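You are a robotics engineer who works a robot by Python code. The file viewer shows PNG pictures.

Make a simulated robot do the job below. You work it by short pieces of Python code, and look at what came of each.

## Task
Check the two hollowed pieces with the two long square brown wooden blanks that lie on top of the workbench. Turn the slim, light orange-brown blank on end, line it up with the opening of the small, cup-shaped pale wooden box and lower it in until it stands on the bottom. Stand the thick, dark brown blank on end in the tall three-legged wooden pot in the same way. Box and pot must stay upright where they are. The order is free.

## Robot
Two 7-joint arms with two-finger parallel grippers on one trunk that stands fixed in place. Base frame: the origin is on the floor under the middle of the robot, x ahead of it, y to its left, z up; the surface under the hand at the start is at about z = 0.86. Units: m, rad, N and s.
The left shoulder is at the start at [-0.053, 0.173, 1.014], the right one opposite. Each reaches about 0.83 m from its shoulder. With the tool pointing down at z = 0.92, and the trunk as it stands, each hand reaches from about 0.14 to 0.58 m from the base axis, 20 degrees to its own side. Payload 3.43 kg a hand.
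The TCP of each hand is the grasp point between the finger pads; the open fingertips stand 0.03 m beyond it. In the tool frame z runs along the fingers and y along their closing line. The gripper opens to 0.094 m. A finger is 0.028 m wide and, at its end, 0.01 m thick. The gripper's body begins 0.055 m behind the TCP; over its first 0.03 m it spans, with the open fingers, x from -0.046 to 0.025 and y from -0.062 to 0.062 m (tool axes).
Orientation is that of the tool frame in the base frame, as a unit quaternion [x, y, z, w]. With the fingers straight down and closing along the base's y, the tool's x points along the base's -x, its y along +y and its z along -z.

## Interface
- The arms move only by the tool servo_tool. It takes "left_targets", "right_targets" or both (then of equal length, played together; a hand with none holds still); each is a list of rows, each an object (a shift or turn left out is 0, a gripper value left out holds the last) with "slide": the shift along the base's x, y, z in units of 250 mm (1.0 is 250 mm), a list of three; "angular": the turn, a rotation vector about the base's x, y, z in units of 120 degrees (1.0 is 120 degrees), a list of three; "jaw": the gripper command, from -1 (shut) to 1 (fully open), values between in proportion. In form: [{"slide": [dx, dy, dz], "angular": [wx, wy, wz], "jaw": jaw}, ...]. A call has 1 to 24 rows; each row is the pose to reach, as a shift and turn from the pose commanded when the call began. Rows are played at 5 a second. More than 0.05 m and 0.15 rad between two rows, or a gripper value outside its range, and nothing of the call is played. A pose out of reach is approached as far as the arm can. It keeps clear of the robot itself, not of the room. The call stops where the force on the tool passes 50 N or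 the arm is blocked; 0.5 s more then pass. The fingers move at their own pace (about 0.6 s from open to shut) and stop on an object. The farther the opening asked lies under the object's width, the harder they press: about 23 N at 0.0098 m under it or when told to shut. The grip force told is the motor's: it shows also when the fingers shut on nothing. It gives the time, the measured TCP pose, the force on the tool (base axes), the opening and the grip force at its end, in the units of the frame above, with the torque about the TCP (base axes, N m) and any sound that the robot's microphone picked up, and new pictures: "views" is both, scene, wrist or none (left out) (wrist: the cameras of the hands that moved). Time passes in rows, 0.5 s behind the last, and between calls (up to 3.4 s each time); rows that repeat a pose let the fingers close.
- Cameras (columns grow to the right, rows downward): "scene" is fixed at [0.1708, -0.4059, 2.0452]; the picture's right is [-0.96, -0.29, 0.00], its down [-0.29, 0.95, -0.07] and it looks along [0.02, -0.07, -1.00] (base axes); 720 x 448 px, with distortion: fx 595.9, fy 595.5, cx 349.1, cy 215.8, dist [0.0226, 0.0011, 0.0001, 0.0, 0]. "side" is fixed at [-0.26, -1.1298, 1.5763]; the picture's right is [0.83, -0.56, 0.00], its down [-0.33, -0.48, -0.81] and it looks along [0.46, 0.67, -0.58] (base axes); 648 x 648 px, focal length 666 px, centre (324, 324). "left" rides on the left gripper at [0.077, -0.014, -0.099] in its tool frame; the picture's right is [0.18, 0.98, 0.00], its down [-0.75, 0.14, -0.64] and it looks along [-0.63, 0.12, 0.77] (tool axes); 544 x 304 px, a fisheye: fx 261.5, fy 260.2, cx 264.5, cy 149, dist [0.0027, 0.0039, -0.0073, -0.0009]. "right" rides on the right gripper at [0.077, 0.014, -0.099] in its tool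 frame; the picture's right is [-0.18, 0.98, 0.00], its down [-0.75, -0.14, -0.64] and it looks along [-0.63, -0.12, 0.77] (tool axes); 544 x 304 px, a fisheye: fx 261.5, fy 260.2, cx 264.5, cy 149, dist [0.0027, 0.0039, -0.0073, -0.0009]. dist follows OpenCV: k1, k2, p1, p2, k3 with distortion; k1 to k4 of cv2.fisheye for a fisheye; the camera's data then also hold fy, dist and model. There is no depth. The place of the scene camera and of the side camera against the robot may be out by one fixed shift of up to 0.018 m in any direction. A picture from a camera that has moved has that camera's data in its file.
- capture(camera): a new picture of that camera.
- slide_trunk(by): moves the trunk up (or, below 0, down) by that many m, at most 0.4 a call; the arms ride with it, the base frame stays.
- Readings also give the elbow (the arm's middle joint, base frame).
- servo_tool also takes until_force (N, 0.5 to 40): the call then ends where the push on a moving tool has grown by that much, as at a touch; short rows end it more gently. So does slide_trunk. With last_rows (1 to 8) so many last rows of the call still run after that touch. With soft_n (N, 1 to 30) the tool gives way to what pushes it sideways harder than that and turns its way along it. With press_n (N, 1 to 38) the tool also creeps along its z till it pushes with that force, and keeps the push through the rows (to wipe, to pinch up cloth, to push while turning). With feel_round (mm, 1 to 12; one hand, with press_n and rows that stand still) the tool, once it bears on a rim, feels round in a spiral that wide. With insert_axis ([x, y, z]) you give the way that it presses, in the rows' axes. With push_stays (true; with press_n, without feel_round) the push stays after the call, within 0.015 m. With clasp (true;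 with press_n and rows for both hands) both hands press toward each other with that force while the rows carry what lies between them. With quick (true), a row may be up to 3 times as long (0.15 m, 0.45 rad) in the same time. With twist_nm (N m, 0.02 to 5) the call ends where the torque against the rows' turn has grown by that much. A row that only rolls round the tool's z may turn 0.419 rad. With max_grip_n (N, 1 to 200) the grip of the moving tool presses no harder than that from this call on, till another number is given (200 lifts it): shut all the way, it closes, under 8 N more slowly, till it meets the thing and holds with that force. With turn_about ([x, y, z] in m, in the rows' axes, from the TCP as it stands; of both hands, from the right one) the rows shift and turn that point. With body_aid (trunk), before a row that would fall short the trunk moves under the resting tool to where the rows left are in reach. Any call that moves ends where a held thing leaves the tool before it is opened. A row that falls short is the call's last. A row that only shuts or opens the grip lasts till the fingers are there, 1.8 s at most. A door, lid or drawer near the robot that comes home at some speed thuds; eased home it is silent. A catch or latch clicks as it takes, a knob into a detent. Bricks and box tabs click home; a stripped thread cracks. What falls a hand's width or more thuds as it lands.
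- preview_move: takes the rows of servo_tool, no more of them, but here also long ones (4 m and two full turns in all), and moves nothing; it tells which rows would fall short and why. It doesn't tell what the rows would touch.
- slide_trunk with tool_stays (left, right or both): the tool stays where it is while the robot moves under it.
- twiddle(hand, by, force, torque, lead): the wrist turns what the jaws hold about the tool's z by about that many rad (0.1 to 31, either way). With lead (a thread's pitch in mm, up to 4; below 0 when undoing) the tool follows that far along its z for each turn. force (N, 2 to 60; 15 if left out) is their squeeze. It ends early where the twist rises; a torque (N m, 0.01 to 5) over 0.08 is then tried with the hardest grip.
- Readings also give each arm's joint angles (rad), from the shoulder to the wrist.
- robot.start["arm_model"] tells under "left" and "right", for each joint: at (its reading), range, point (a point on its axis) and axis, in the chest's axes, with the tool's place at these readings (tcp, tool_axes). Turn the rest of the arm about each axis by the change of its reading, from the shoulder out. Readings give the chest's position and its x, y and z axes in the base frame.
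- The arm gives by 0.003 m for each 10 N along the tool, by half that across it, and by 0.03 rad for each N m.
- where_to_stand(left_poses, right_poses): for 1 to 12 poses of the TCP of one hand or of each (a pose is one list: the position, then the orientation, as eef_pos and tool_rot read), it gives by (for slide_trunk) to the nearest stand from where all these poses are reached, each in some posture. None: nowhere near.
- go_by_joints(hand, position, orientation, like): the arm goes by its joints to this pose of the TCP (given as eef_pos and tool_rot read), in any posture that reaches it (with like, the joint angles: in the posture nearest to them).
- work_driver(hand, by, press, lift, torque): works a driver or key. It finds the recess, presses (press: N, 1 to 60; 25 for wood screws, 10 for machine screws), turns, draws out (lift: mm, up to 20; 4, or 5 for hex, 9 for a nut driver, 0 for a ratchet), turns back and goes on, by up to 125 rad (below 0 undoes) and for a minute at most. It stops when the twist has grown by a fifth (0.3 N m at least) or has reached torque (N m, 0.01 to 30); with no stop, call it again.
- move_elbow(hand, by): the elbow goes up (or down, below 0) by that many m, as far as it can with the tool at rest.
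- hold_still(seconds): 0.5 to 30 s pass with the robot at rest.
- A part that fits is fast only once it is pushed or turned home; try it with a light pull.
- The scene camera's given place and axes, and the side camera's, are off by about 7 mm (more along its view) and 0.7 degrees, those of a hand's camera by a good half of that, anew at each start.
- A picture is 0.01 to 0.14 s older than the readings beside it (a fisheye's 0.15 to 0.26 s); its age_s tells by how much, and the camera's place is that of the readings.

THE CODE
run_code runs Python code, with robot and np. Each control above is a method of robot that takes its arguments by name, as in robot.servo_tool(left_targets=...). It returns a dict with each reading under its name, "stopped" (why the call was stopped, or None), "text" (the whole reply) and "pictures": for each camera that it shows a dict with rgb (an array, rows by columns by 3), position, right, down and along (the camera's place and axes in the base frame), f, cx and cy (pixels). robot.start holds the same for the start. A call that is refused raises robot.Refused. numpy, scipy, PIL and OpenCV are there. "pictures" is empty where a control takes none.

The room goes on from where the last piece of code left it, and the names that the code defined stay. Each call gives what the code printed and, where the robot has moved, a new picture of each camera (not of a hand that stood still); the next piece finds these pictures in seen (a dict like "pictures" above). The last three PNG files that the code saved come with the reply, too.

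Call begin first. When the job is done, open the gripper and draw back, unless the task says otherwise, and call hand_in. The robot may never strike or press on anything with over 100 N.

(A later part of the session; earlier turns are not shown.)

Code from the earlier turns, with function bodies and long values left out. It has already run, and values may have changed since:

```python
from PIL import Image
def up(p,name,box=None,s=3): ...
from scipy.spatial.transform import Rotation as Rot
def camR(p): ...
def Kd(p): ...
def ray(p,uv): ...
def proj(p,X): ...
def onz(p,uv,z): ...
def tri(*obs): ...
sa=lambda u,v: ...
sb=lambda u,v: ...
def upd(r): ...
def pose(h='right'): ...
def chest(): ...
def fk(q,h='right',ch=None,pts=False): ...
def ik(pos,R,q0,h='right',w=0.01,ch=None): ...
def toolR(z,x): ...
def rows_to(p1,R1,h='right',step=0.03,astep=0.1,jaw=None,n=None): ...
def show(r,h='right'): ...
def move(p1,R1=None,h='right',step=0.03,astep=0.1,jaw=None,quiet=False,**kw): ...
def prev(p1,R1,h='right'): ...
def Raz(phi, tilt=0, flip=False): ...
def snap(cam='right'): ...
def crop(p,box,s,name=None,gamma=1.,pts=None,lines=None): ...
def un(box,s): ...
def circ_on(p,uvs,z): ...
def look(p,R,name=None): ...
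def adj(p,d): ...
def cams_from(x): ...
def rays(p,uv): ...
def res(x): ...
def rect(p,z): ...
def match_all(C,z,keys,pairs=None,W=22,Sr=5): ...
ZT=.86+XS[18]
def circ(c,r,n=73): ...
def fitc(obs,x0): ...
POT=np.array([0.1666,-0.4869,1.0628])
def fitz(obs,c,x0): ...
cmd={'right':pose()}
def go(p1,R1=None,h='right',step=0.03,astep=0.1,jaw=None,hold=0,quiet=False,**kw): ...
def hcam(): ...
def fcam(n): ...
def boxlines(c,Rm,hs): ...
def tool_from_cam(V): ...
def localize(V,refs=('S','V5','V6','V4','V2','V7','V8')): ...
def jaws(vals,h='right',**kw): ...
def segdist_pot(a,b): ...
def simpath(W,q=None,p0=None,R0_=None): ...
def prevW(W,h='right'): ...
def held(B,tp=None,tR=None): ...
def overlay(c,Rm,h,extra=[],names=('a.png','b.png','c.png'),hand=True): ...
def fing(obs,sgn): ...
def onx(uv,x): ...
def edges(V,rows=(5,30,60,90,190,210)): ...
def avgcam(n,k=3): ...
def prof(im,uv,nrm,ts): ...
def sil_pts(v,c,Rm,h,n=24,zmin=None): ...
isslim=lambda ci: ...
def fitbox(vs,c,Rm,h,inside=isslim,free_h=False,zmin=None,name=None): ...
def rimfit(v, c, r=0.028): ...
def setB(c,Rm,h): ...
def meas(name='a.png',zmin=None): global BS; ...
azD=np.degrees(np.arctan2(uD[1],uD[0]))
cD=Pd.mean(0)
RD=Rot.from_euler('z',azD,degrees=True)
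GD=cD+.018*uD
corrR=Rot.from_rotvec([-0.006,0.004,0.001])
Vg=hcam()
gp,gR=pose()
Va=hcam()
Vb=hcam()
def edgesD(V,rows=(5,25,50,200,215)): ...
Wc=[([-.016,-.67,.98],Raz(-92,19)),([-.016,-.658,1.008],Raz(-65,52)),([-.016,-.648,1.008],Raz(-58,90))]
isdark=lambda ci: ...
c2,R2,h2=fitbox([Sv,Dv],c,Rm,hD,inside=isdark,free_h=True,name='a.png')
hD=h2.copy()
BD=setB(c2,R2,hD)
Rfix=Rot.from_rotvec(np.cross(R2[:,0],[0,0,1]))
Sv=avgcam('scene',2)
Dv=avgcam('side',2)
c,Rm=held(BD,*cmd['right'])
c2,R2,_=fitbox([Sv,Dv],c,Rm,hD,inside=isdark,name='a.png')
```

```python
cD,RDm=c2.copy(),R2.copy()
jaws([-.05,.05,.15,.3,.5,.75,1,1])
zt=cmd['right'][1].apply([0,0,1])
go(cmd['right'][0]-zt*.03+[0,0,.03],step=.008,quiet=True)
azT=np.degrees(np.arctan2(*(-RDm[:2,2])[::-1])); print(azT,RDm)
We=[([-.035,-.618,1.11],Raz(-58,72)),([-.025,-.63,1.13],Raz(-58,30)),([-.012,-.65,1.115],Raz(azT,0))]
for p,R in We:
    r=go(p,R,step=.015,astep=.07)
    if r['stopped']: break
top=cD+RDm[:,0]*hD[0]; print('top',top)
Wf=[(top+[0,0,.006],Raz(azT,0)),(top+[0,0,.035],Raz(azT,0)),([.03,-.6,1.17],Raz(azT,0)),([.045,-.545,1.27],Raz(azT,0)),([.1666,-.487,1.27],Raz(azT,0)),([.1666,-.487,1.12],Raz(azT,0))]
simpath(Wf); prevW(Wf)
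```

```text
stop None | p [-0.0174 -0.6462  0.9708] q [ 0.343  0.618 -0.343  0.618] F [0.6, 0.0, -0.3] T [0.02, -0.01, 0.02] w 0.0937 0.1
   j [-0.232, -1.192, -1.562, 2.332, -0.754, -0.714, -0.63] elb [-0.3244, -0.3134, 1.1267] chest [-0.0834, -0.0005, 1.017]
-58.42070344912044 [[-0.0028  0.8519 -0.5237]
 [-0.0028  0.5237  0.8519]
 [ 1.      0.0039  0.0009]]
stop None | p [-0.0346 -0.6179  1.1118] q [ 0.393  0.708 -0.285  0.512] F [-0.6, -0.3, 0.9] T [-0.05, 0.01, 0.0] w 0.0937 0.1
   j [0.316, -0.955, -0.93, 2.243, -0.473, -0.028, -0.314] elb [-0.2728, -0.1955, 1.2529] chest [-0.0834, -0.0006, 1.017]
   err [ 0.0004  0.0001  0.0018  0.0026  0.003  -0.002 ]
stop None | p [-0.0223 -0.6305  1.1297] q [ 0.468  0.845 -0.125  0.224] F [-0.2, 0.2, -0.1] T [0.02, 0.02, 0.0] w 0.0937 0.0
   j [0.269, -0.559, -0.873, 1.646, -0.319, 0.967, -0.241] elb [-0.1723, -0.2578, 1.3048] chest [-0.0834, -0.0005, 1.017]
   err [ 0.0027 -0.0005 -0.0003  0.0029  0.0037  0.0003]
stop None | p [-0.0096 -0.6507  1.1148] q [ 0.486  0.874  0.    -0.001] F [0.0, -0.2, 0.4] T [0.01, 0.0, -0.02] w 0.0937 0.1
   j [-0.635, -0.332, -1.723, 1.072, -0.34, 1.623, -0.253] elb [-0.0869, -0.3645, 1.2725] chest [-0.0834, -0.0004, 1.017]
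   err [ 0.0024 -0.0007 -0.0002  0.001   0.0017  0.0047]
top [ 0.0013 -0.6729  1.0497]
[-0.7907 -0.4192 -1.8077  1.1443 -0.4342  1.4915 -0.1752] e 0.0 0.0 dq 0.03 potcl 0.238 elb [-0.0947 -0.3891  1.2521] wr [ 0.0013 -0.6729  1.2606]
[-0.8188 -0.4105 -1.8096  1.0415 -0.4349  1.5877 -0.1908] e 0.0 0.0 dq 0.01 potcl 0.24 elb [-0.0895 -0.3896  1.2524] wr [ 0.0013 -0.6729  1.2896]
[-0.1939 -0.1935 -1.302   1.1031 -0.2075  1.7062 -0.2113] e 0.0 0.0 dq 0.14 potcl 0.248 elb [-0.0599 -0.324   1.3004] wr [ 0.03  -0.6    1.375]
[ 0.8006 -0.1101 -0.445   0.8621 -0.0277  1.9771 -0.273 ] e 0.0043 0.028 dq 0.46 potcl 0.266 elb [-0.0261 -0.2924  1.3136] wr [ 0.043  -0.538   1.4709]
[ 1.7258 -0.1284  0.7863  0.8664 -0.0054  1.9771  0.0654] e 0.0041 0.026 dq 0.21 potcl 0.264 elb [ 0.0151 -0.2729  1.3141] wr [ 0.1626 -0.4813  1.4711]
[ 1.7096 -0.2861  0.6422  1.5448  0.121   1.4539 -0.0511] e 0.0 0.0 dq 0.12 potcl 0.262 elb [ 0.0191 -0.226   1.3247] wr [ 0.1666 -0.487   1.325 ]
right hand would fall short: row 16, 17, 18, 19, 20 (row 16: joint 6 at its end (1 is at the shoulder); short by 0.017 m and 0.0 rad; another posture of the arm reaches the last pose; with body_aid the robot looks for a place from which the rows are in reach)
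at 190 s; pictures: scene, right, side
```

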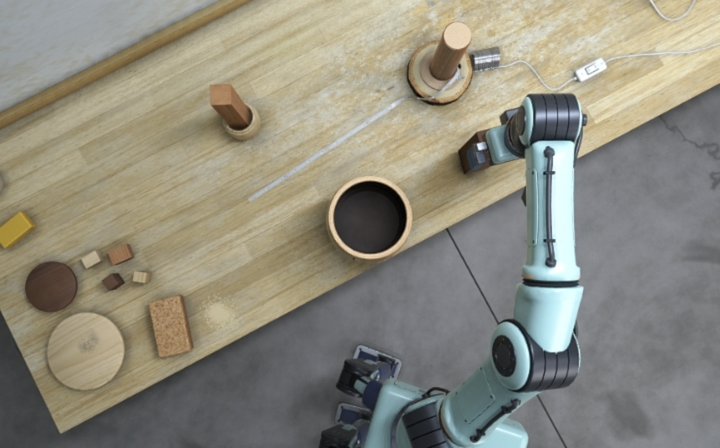

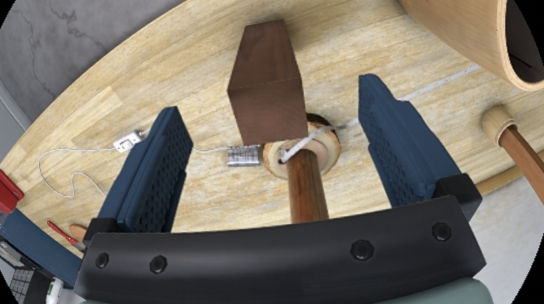

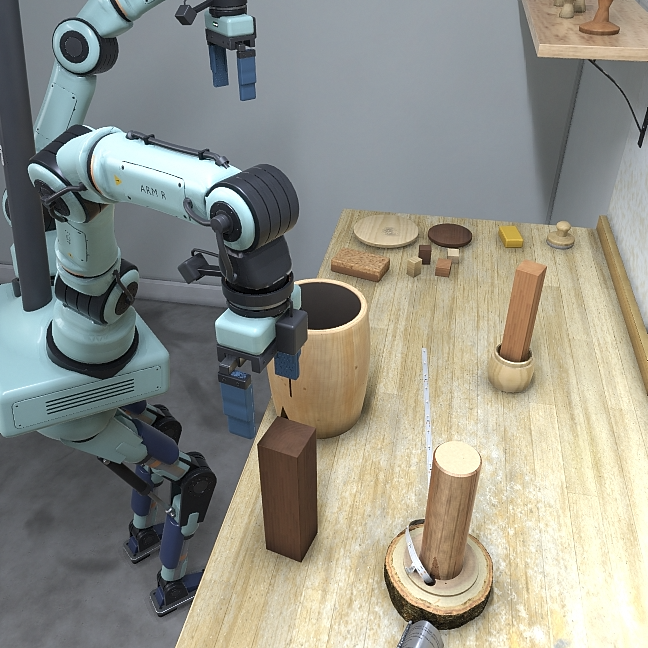

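```python
r=upd(robot.slide_trunk(by=0.04)); show(r); print(r['left_eef_pos'],r['trunk travel left (down, up)'],r['chest axes'])
cmd['right']=pose()
Wf=[(top+[0,0,.006],Raz(azT,0)),(top+[0,0,.035],Raz(azT,0)),([.025,-.615,1.17],Raz(azT,0)),([.045,-.56,1.275],Raz(azT,0)),([.1666,-.487,1.275],Raz(azT,0)),([.1666,-.487,1.12],Raz(azT,0))]
simpath(Wf); prevW(Wf)
```

```text
stop None | p [-0.0111 -0.6497  1.1536] q [ 0.487  0.873  0.001 -0.001] F [0.2, -0.7, 0.4] T [-0.01, -0.02, 0.0] w 0.0937 0.1
   j [-0.583, -0.412, -1.567, 1.087, -0.51, 1.66, -0.204] elb [-0.0948, -0.3675, 1.3047] chest [-0.0578, 0.0006, 1.0561]
[0.2968, -0.0179, 1.2907] [-0.328, 0.007] [[0.9966, 0.0, -0.0827], [0.0, 1.0, 0.0001], [0.0827, -0.0001, 0.9966]]
[-0.7225 -0.5225 -1.6908  1.2663 -0.6112  1.4245 -0.1024] e 0.0 0.0 dq 0.04 potcl 0.249 elb [-0.11   -0.3949  1.2752] wr [ 0.0013 -0.6729  1.2606]
[-0.7261 -0.4991 -1.6755  1.1877 -0.5927  1.5043 -0.1267] e 0.0 0.0 dq 0.01 potcl 0.251 elb [-0.1038 -0.3923  1.28  ] wr [ 0.0013 -0.6729  1.2896]
[-0.3547 -0.3303 -1.3329  1.2191 -0.429   1.6283 -0.123 ] e 0.0 0.0 dq 0.06 potcl 0.256 elb [-0.0842 -0.3402  1.3256] wr [ 0.025 -0.615  1.375]
[-0.1635 -0.2711 -0.9842  0.9808 -0.4233  1.9462 -0.0651] e 0.0 0.0 dq 0.06 potcl 0.271 elb [-0.066  -0.3188  1.3407] wr [ 0.045 -0.56   1.48 ]
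[-0.1546 -0.1956 -0.6199  1.1125 -0.4092  1.9157  0.3421] e 0.0 0.0 dq 0.08 potcl 0.271 elb [-0.0342 -0.3073  1.3487] wr [ 0.1666 -0.487   1.48  ]
[-0.1236 -0.3163 -0.7024  1.7212 -0.4517  1.4026  0.4416] e 0.0 0.0 dq 0.1 potcl 0.262 elb [-0.0752 -0.3108  1.3433] wr [ 0.1666 -0.487   1.325 ]
every row is in reach
at 191 s; pictures: scene, right, left, side
```

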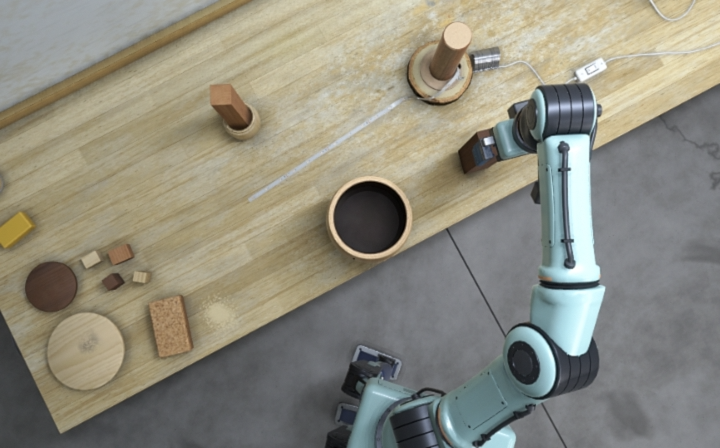

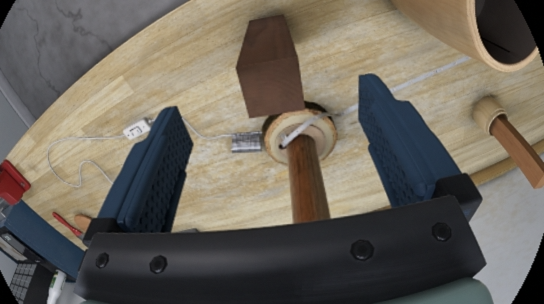

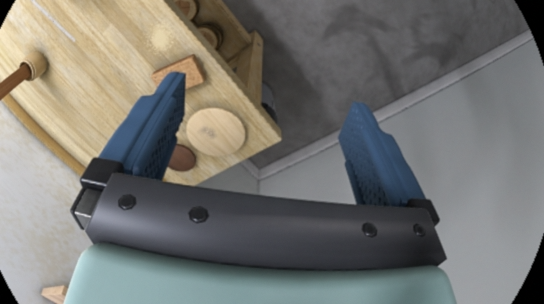

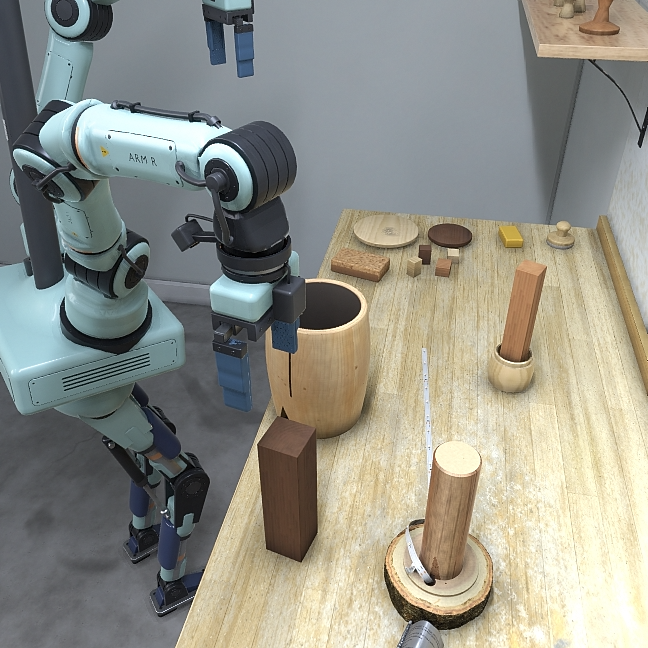

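```python
go(top+[0,0,.06],Raz(azT,0),step=.015,quiet=True)
go(top+[0,0,.04],Raz(azT,0),step=.007,hold=2)
V=hcam(); print(tool_from_cam(V)[0])
crop(V,(120,0,420,260),4,'a.png',gamma=.8,lines=[proj(V,l) for l in boxlines(cD,RDm,hD)])
```

```text
stop None | p [ 0.0005 -0.6742  1.0903] q [ 0.486  0.874  0.    -0.001] F [0.0, 0.6, 0.2] T [-0.02, 0.01, -0.01] w 0.0937 0.0
   j [-0.735, -0.501, -1.676, 1.162, -0.599, 1.531, -0.136] elb [-0.0993, -0.3948, 1.2796] chest [-0.0572, -0.0007, 1.0574]
   err [-0.0008 -0.0013  0.0006  0.001   0.0017  0.0047]
[ 0.0014 -0.6738  1.0909]
at 193 s; pictures: scene, right, side, a.png
```

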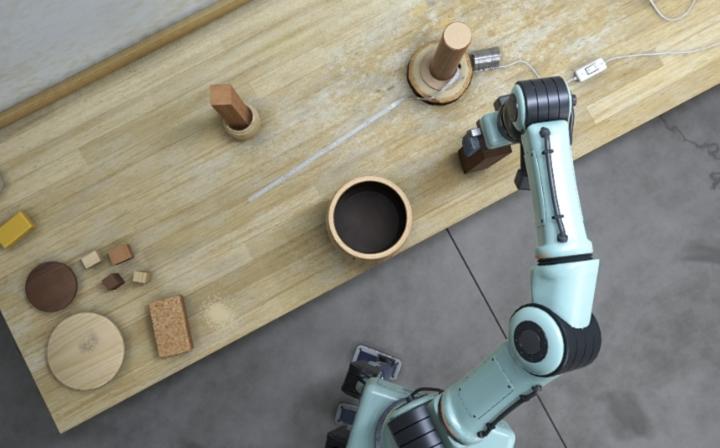

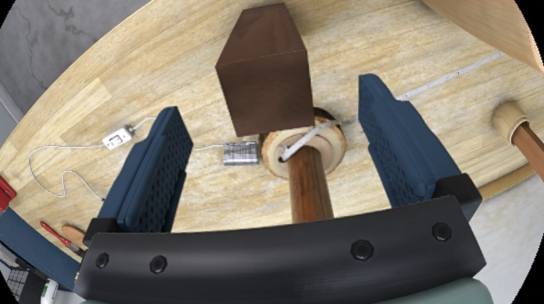

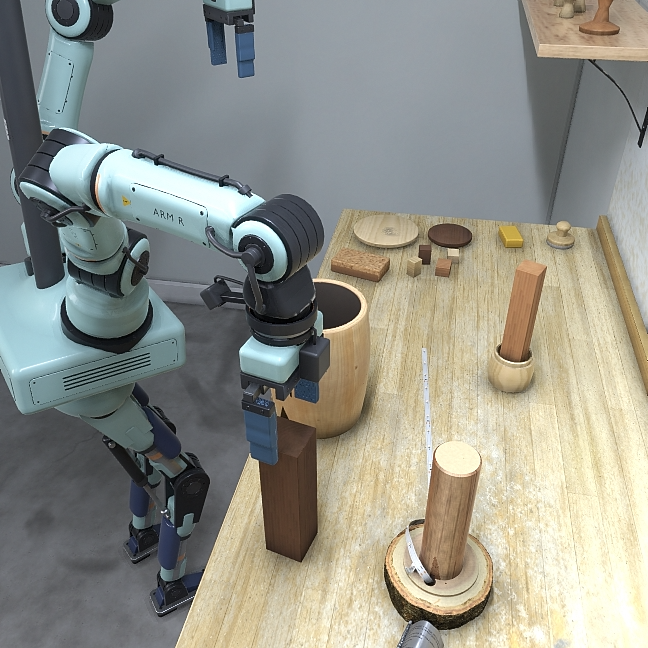

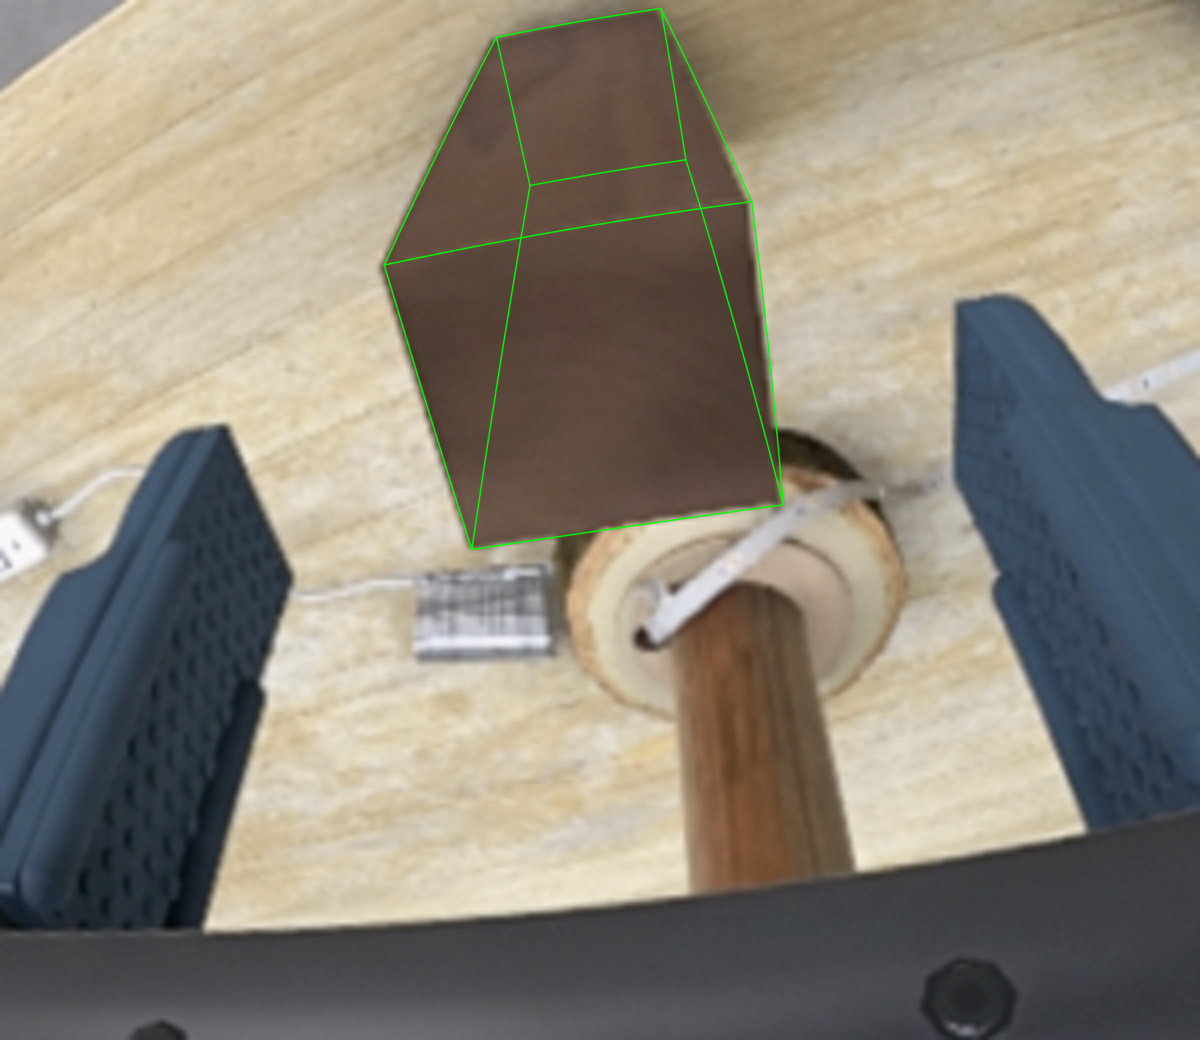

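```python
go(top+[0,0.0005,.0058],Raz(azT,0),step=.005,until_force=5)
jaws([.7,.5,.35,.25,.15,.05,-.1,-1,-1,-1])
Vg=hcam(); gp,gR=pose(); BD=setB(cD,RDm,hD); print(BD['c'])
go(cmd['right'][0]+[0,0,.013],step=.004)
Va=hcam()
show(upd(robot.hold_still(seconds=5)))
Vb=hcam()
Image.fromarray(np.hstack([crop(v,(160,0,380,240),3,gamma=.7) for v in (Vg,Va,Vb)])).save('a.png')
def topedge(V):
    s=V['rgb'].astype(float).mean(2)[150:215,268:290].mean(1); g=np.abs(np.gradient(s)); k=g.argmax(); w=g[k-2:k+3]**2; return 150+(np.arange(k-2,k+3)*w).sum()/w.sum()
print([topedge(v) for v in (Vg,Va,Vb)])
```

```text
stop None | p [ 0.0012 -0.6744  1.0572] q [ 0.486  0.874  0.    -0.001] F [0.4, 0.3, 0.2] T [0.0, 0.01, 0.0] w 0.0937 0.1
   j [-0.726, -0.527, -1.689, 1.26, -0.62, 1.433, -0.103] elb [-0.1108, -0.3983, 1.274] chest [-0.0573, -0.0007, 1.0574]
   err [-0.0001 -0.002   0.0017  0.001   0.0017  0.0047]
stop None | p [ 0.0008 -0.6745  1.057 ] q [ 0.491  0.871  0.    -0.002] F [-0.3, 0.6, -0.1] T [-0.01, -0.02, 0.0] w 0.0495 23.1
   j [-0.726, -0.527, -1.691, 1.262, -0.618, 1.431, -0.096] elb [-0.1077, -0.3959, 1.2746] chest [-0.0573, -0.0007, 1.0574]
[-0.0003  0.0001  0.0996]
stop None | p [ 0.0019 -0.674   1.0695] q [ 0.49   0.872  0.    -0.002] F [-0.4, -0.1, -3.5] T [-0.02, 0.02, -0.03] w 0.0495 23.1
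   j [-0.723, -0.511, -1.679, 1.232, -0.606, 1.464, -0.105] elb [-0.1092, -0.3948, 1.2775] chest [-0.0572, -0.0008, 1.0574]
   err [ 0.0006 -0.0016  0.001   0.002   0.0035 -0.0043]
stop None | p [ 0.0017 -0.674   1.0693] q [ 0.491  0.871  0.    -0.002] F [-0.2, -0.2, -2.8] T [0.02, 0.0, 0.01] w 0.0495 22.4
   j [-0.721, -0.513, -1.679, 1.232, -0.606, 1.466, -0.105] elb [-0.1092, -0.3948, 1.2775] chest [-0.0572, -0.0009, 1.0574]
[np.float64(171.41898030256468), np.float64(172.68503730011184), np.float64(172.36802648365511)]
at 204 s; pictures: scene, right, side, a.png
```

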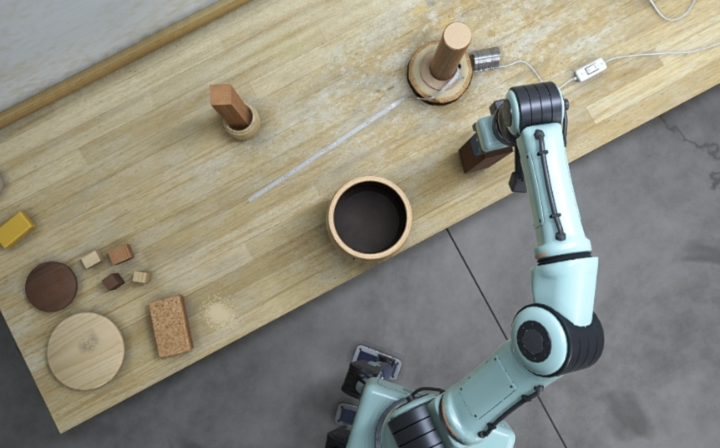

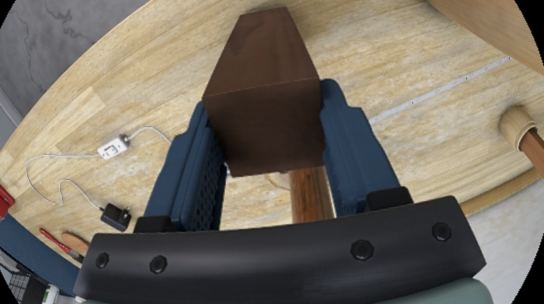

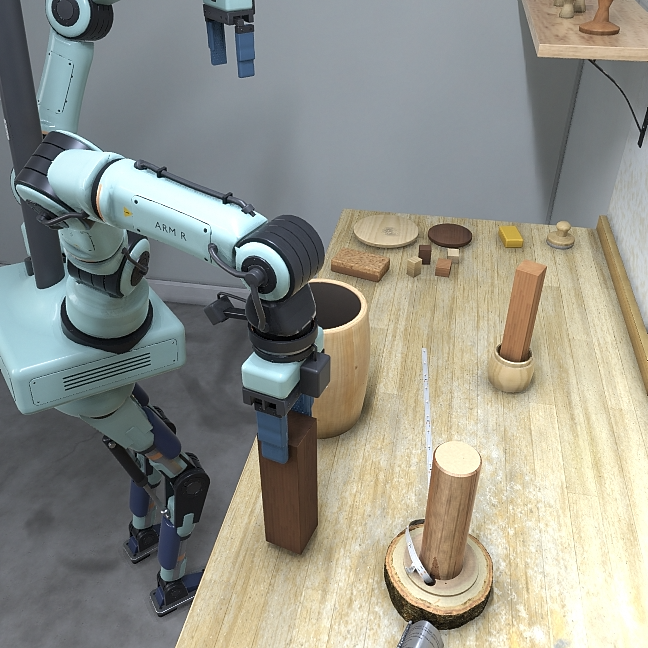

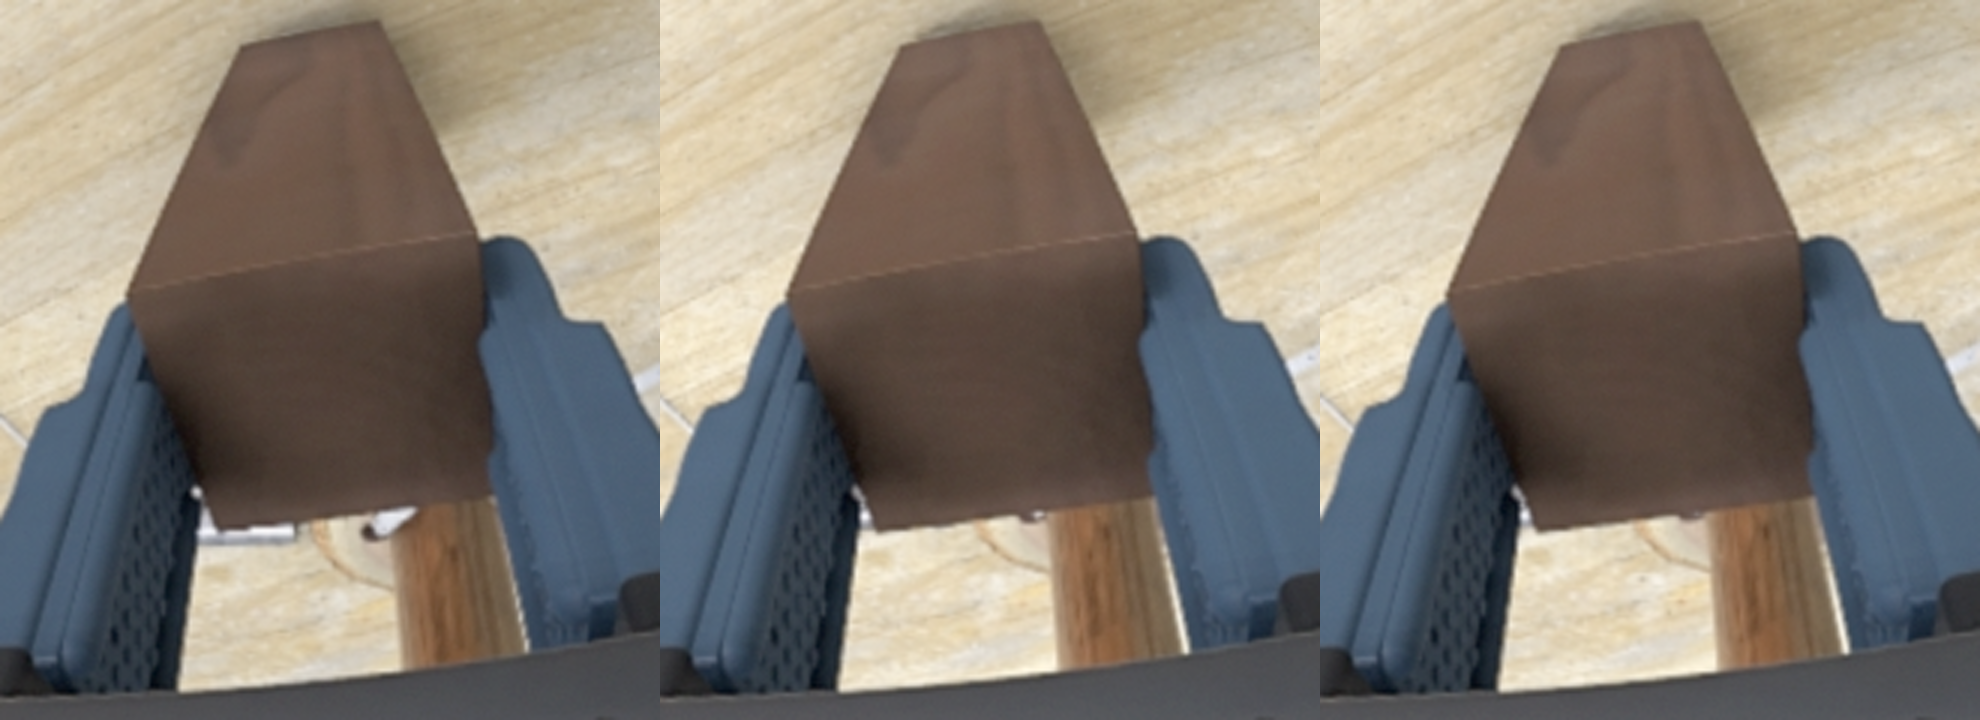

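```python
for p in ([.002,-.67,1.09],[.022,-.62,1.17],[.04,-.566,1.275]):
    r=go(p,Raz(azT,0),step=.01,quiet=True)
    if r['stopped']: break
show(upd(robot.hold_still(seconds=.6)))
print(topedge(hcam()))
Sv=avgcam('scene',1);Dv=avgcam('side',2)
c,Rm=held(BD); print('bottom',c-Rm[:,0]*hD[0],Rm[:,0])
crop(Dv,(200,200,400,450),4,'a.png',lines=[proj(Dv,l) for l in boxlines(c,Rm,hD)+[circ(POT,.0606)]])
```

```text
stop None | p [ 0.0406 -0.5664  1.2751] q [ 0.491  0.871  0.    -0.002] F [-0.8, 0.1, -2.1] T [-0.01, -0.03, 0.0] w 0.0495 22.8
   j [-0.18, -0.244, -1.068, 0.944, -0.387, 1.95, -0.112] elb [-0.0564, -0.3216, 1.3409] chest [-0.0572, -0.0009, 1.0574]
171.36679507601735
bottom [ 0.0405 -0.566   1.0816] [ 0.0006 -0.0047  1.    ]
at 211 s; pictures: scene, right, side, a.png
```

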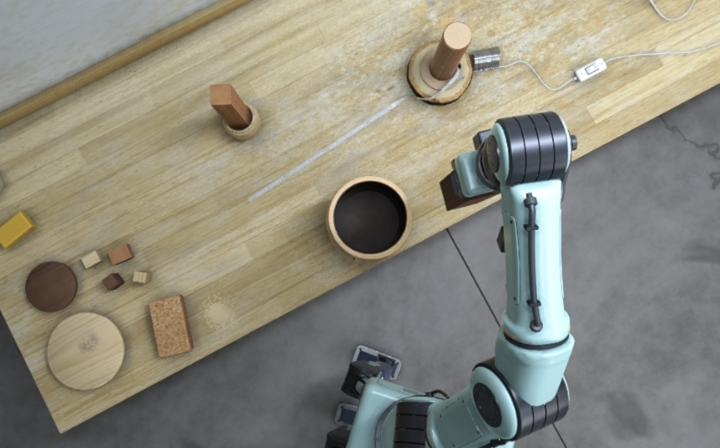

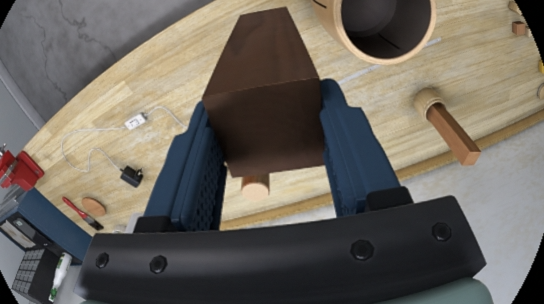

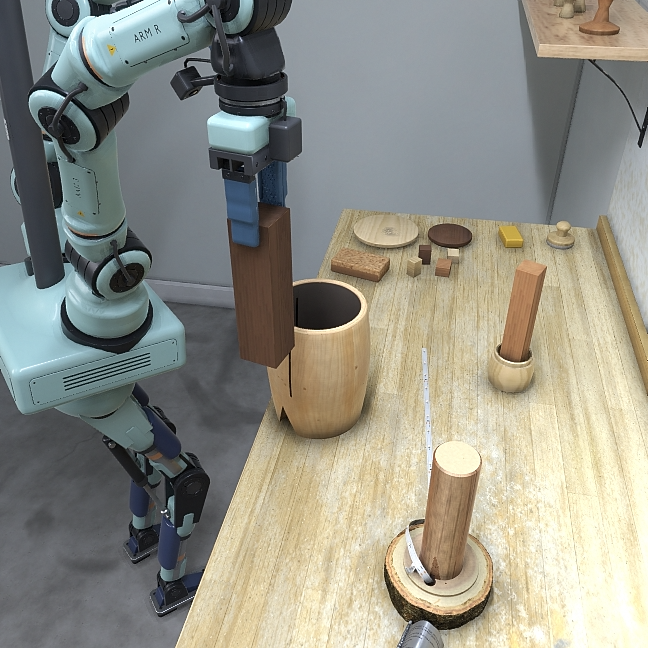

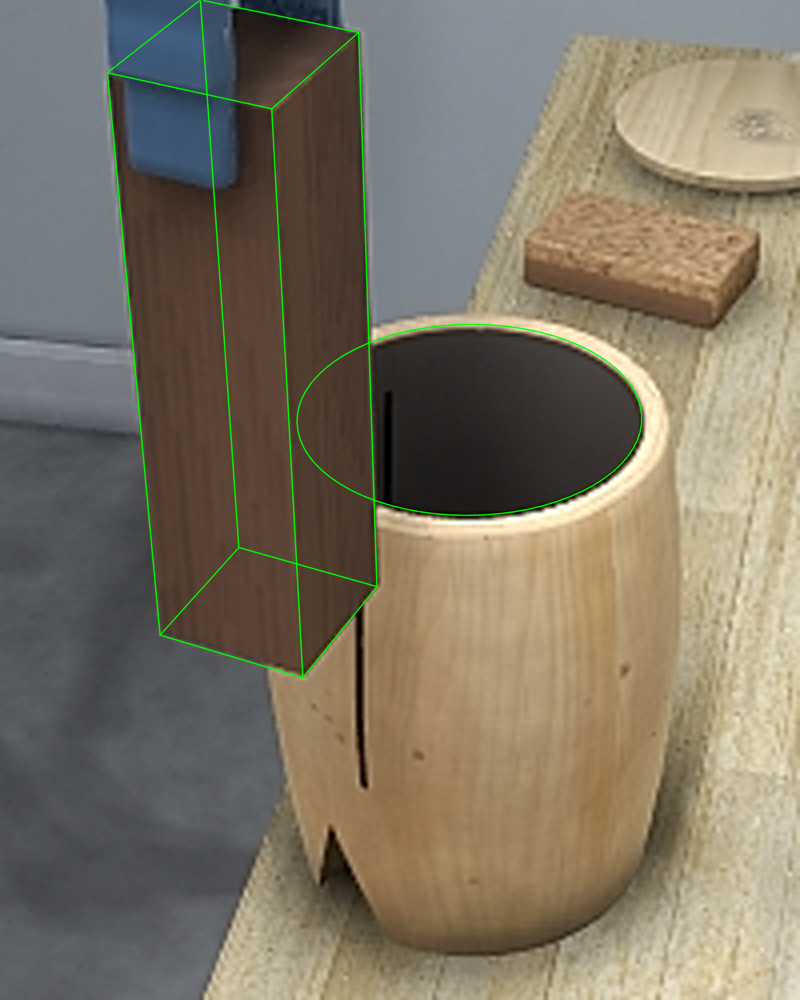

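```python
Rp=Rot.from_rotvec([-.003,0,0])*Raz(azT,0)
r=go([POT[0],POT[1],1.275],Rp,step=.01)
if not r['stopped']:
    r=go([POT[0],POT[1],1.235],Rp,step=.005,until_force=3)
Dv=avgcam('side',2); V=hcam(); print(topedge(V))
c,Rm=held(BD); print('bottom',c-Rm[:,0]*hD[0],Rm[:,0])
crop(Dv,(220,170,420,450),4,'a.png',lines=[proj(Dv,l) for l in boxlines(c,Rm,hD)+[circ(POT,.0606)]])
```

```text
stop None | p [ 0.1666 -0.4873  1.2753] q [ 0.487  0.873 -0.003  0.001] F [-0.1, -1.2, -3.7] T [-0.03, -0.01, -0.01] w 0.0495 22.5
   j [-0.112, -0.197, -0.585, 1.122, -0.408, 1.908, 0.335] elb [-0.035, -0.3032, 1.3499] chest [-0.0572, -0.0008, 1.0574]
   err [ 0.     -0.0004  0.0003 -0.0032  0.0012  0.0019]
stop None | p [ 0.1663 -0.4882  1.2352] q [ 0.487  0.873 -0.002  0.   ] F [0.7, -1.1, -3.6] T [0.01, -0.02, 0.03] w 0.0495 22.9
   j [-0.096, -0.255, -0.578, 1.314, -0.421, 1.772, 0.379] elb [-0.053, -0.3075, 1.3488] chest [-0.0572, -0.0009, 1.0574]
   err [-0.0003 -0.0013  0.0002 -0.0005  0.002   0.0019]
171.47576330167308
bottom [ 0.1665 -0.4888  1.0417] [-0.0009  0.0007  1.    ]
at 217 s; pictures: scene, right, side, a.png
```

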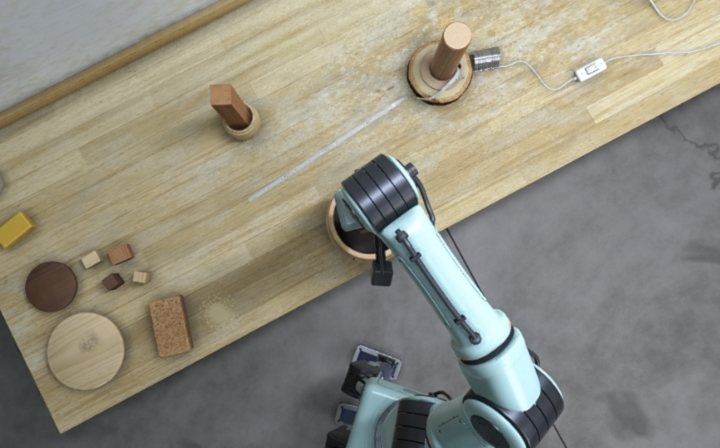

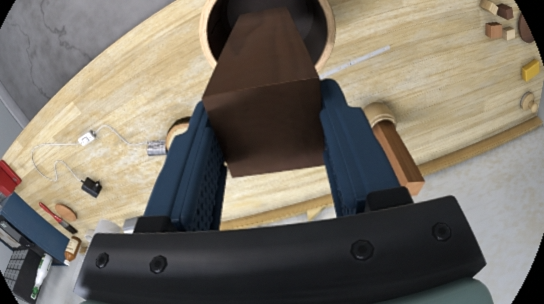

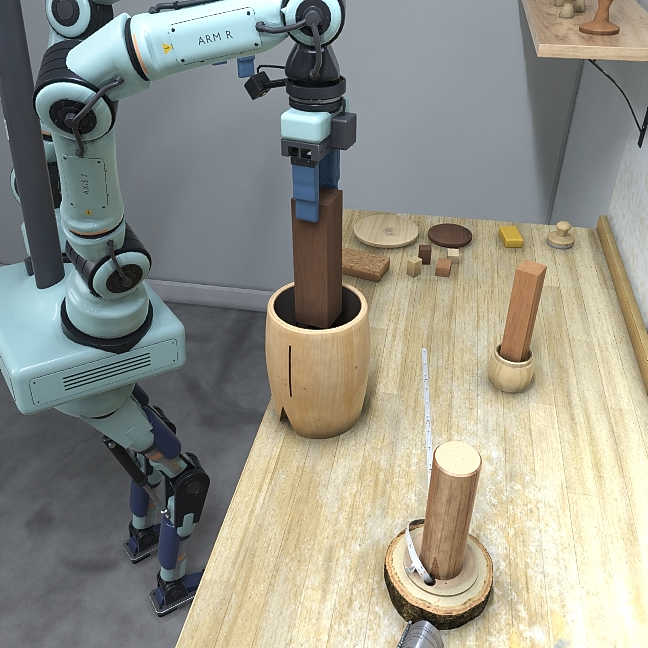

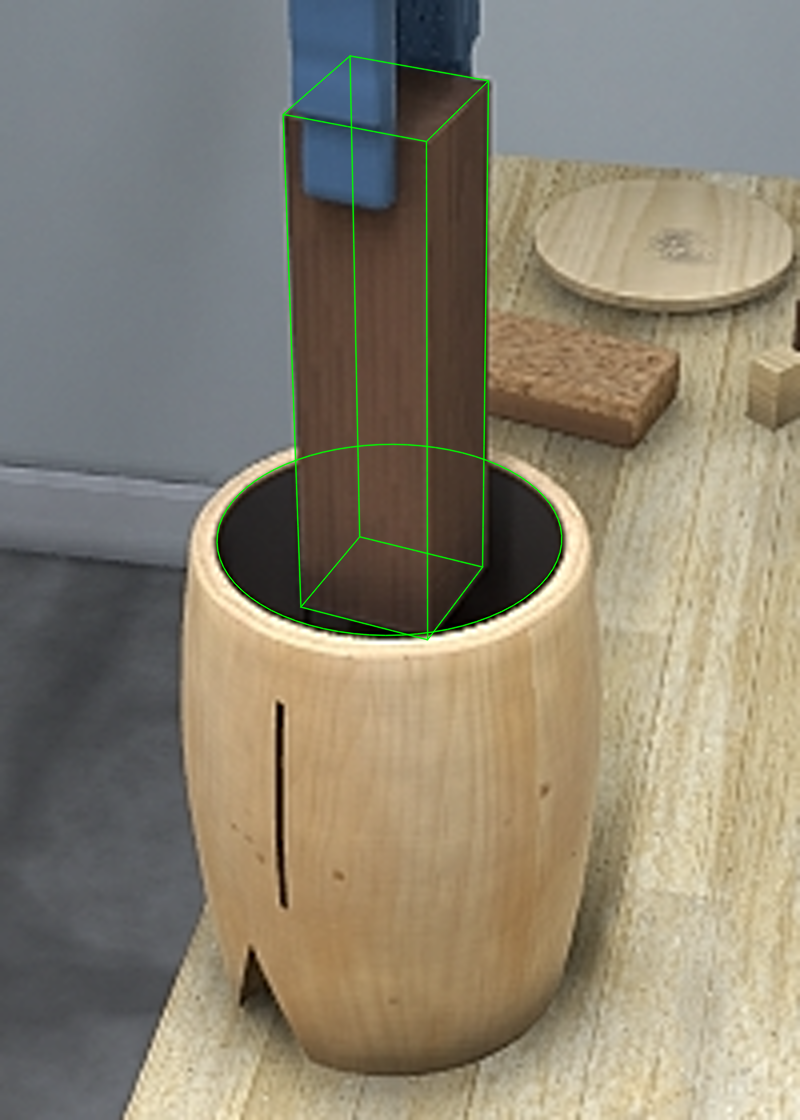

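```python
r=go([POT[0],POT[1]+.001,1.15],Rp,step=.005,until_force=4)
if not r['stopped']:
    r=go([POT[0],POT[1]+.001,1.10],Rp,step=.0012,until_force=4)
show(upd(robot.hold_still(seconds=1.5)))
Dv=avgcam('side',2); V=hcam(); print(topedge(V))
c,Rm=held(BD); print('bottom',c-Rm[:,0]*hD[0],Rm[:,0])
crop(Dv,(220,170,420,450),4,'a.png',lines=[proj(Dv,l) for l in boxlines(c,Rm,hD)+[circ(POT,.0606)]])
crop(V,(120,0,420,260),4,'b.png',gamma=.5)
```

```text
stop None | p [ 0.1683 -0.487   1.15  ] q [ 0.487  0.873 -0.002  0.001] F [0.3, -0.6, -2.6] T [-0.03, 0.0, 0.01] w 0.0495 23.0
   j [-0.061, -0.307, -0.621, 1.639, -0.431, 1.487, 0.421] elb [-0.0746, -0.3046, 1.3459] chest [-0.0571, -0.0009, 1.0574]
   err [ 0.0017 -0.0011  0.     -0.0015  0.0002  0.0019]
stop stopped in row 23 (right hand): the force on the tool changed by as much as was asked; the commanded pose now lies on the row's line, as far along as the tool got | p [ 0.1654 -0.4856  1.1283] q [ 0.487  0.873 -0.002  0.001] F [-0.3, -0.1, -2.5] T [0.03, 0.0, -0.03] w 0.0495 22.5
   j [-0.087, -0.321, -0.66, 1.716, -0.45, 1.419, 0.44] elb [-0.0772, -0.3086, 1.3455] chest [-0.0568, -0.0001, 1.0575]
   err [0. 0. 0. 0. 0. 0.]
stop None | p [ 0.1655 -0.4857  1.1283] q [ 0.487  0.873 -0.002  0.001] F [-0.5, -1.0, -2.3] T [0.0, 0.02, -0.02] w 0.0495 22.7
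   j [-0.087, -0.321, -0.66, 1.714, -0.45, 1.419, 0.44] elb [-0.0772, -0.3086, 1.3455] chest [-0.0567, -0.0002, 1.0575]
171.42361556958497
bottom [ 0.166  -0.4865  0.9348] [-0.0026  0.0017  1.    ]
at 228 s; pictures: scene, right, side, a.png, b.png
```

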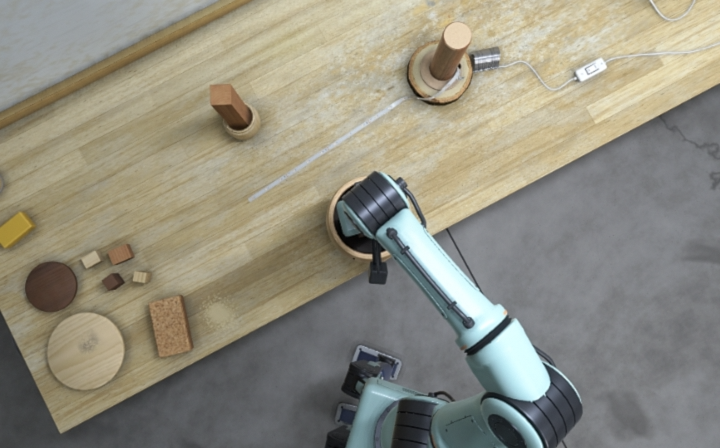

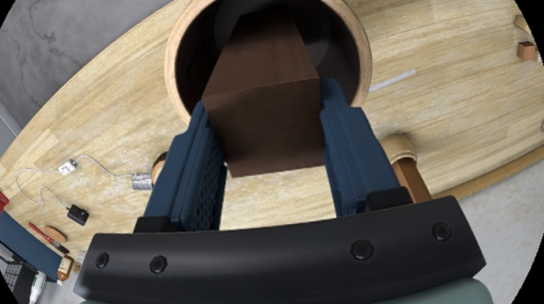

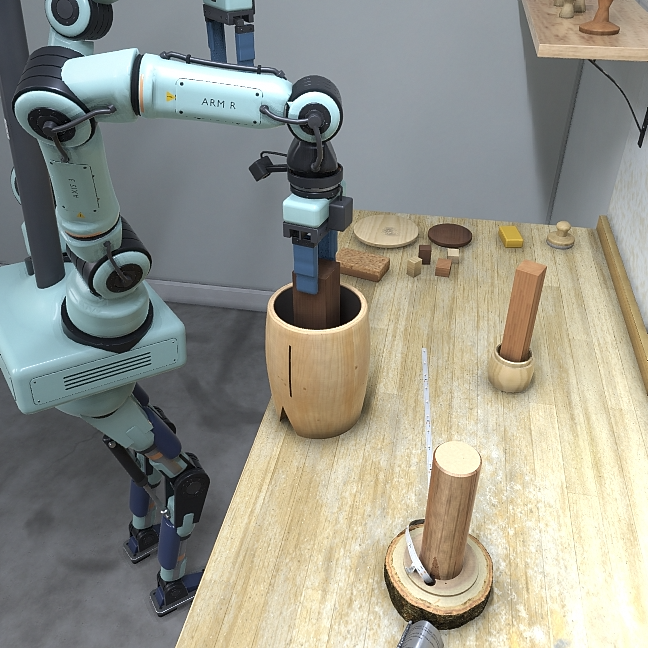

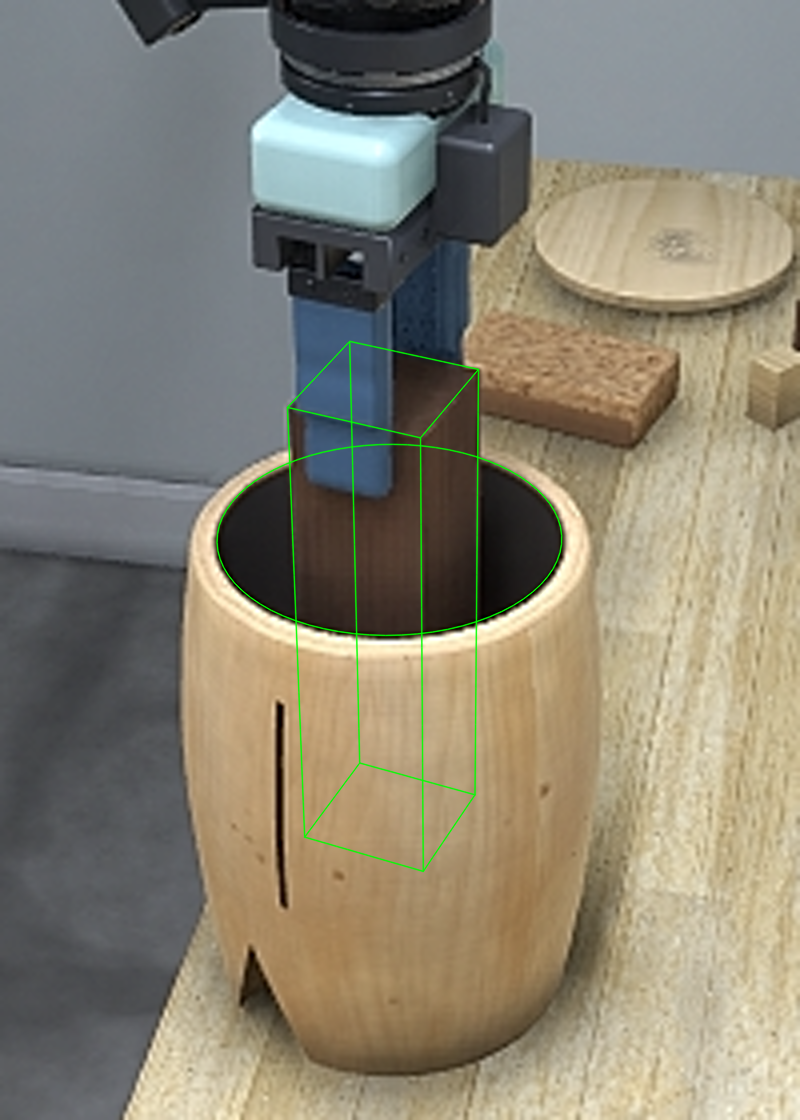

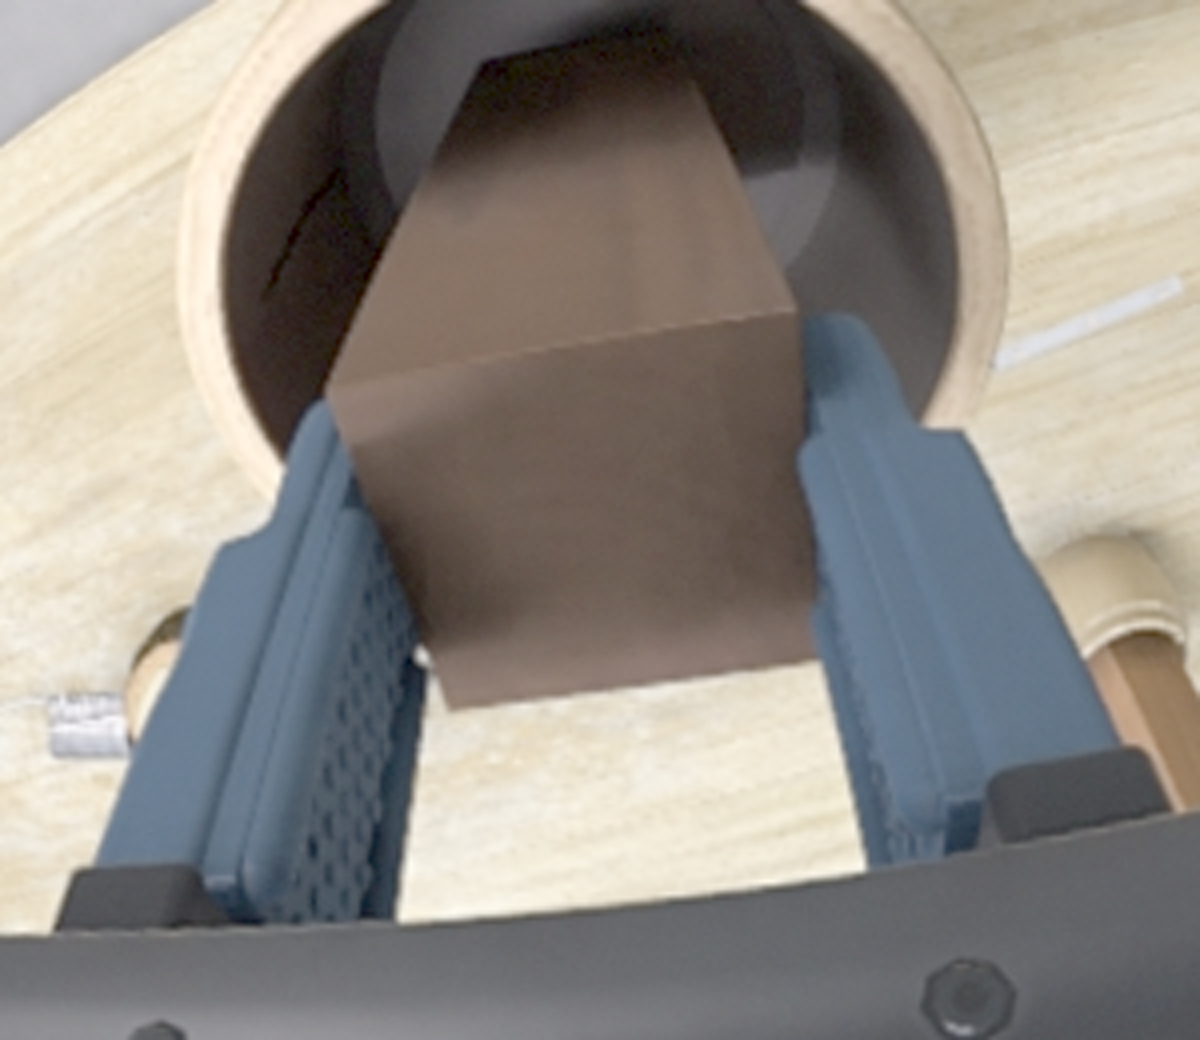

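```python
for i in range(5):
    r=go(cmd['right'][0]+[0,0,-.0006],step=.0003,quiet=True,until_force=6)
    r=upd(robot.hold_still(seconds=1.5)); print(r['right_eef_pos'],r['right_ft_force'],r['right_torque'])
    if r['right_ft_force'][2]>0.3: break
```

```text
[0.1664, -0.4866, 1.1284] [-1.1, -0.8, 2.4] [0.13, 0.02, 0.05]
at 230 s; pictures: scene, side
```

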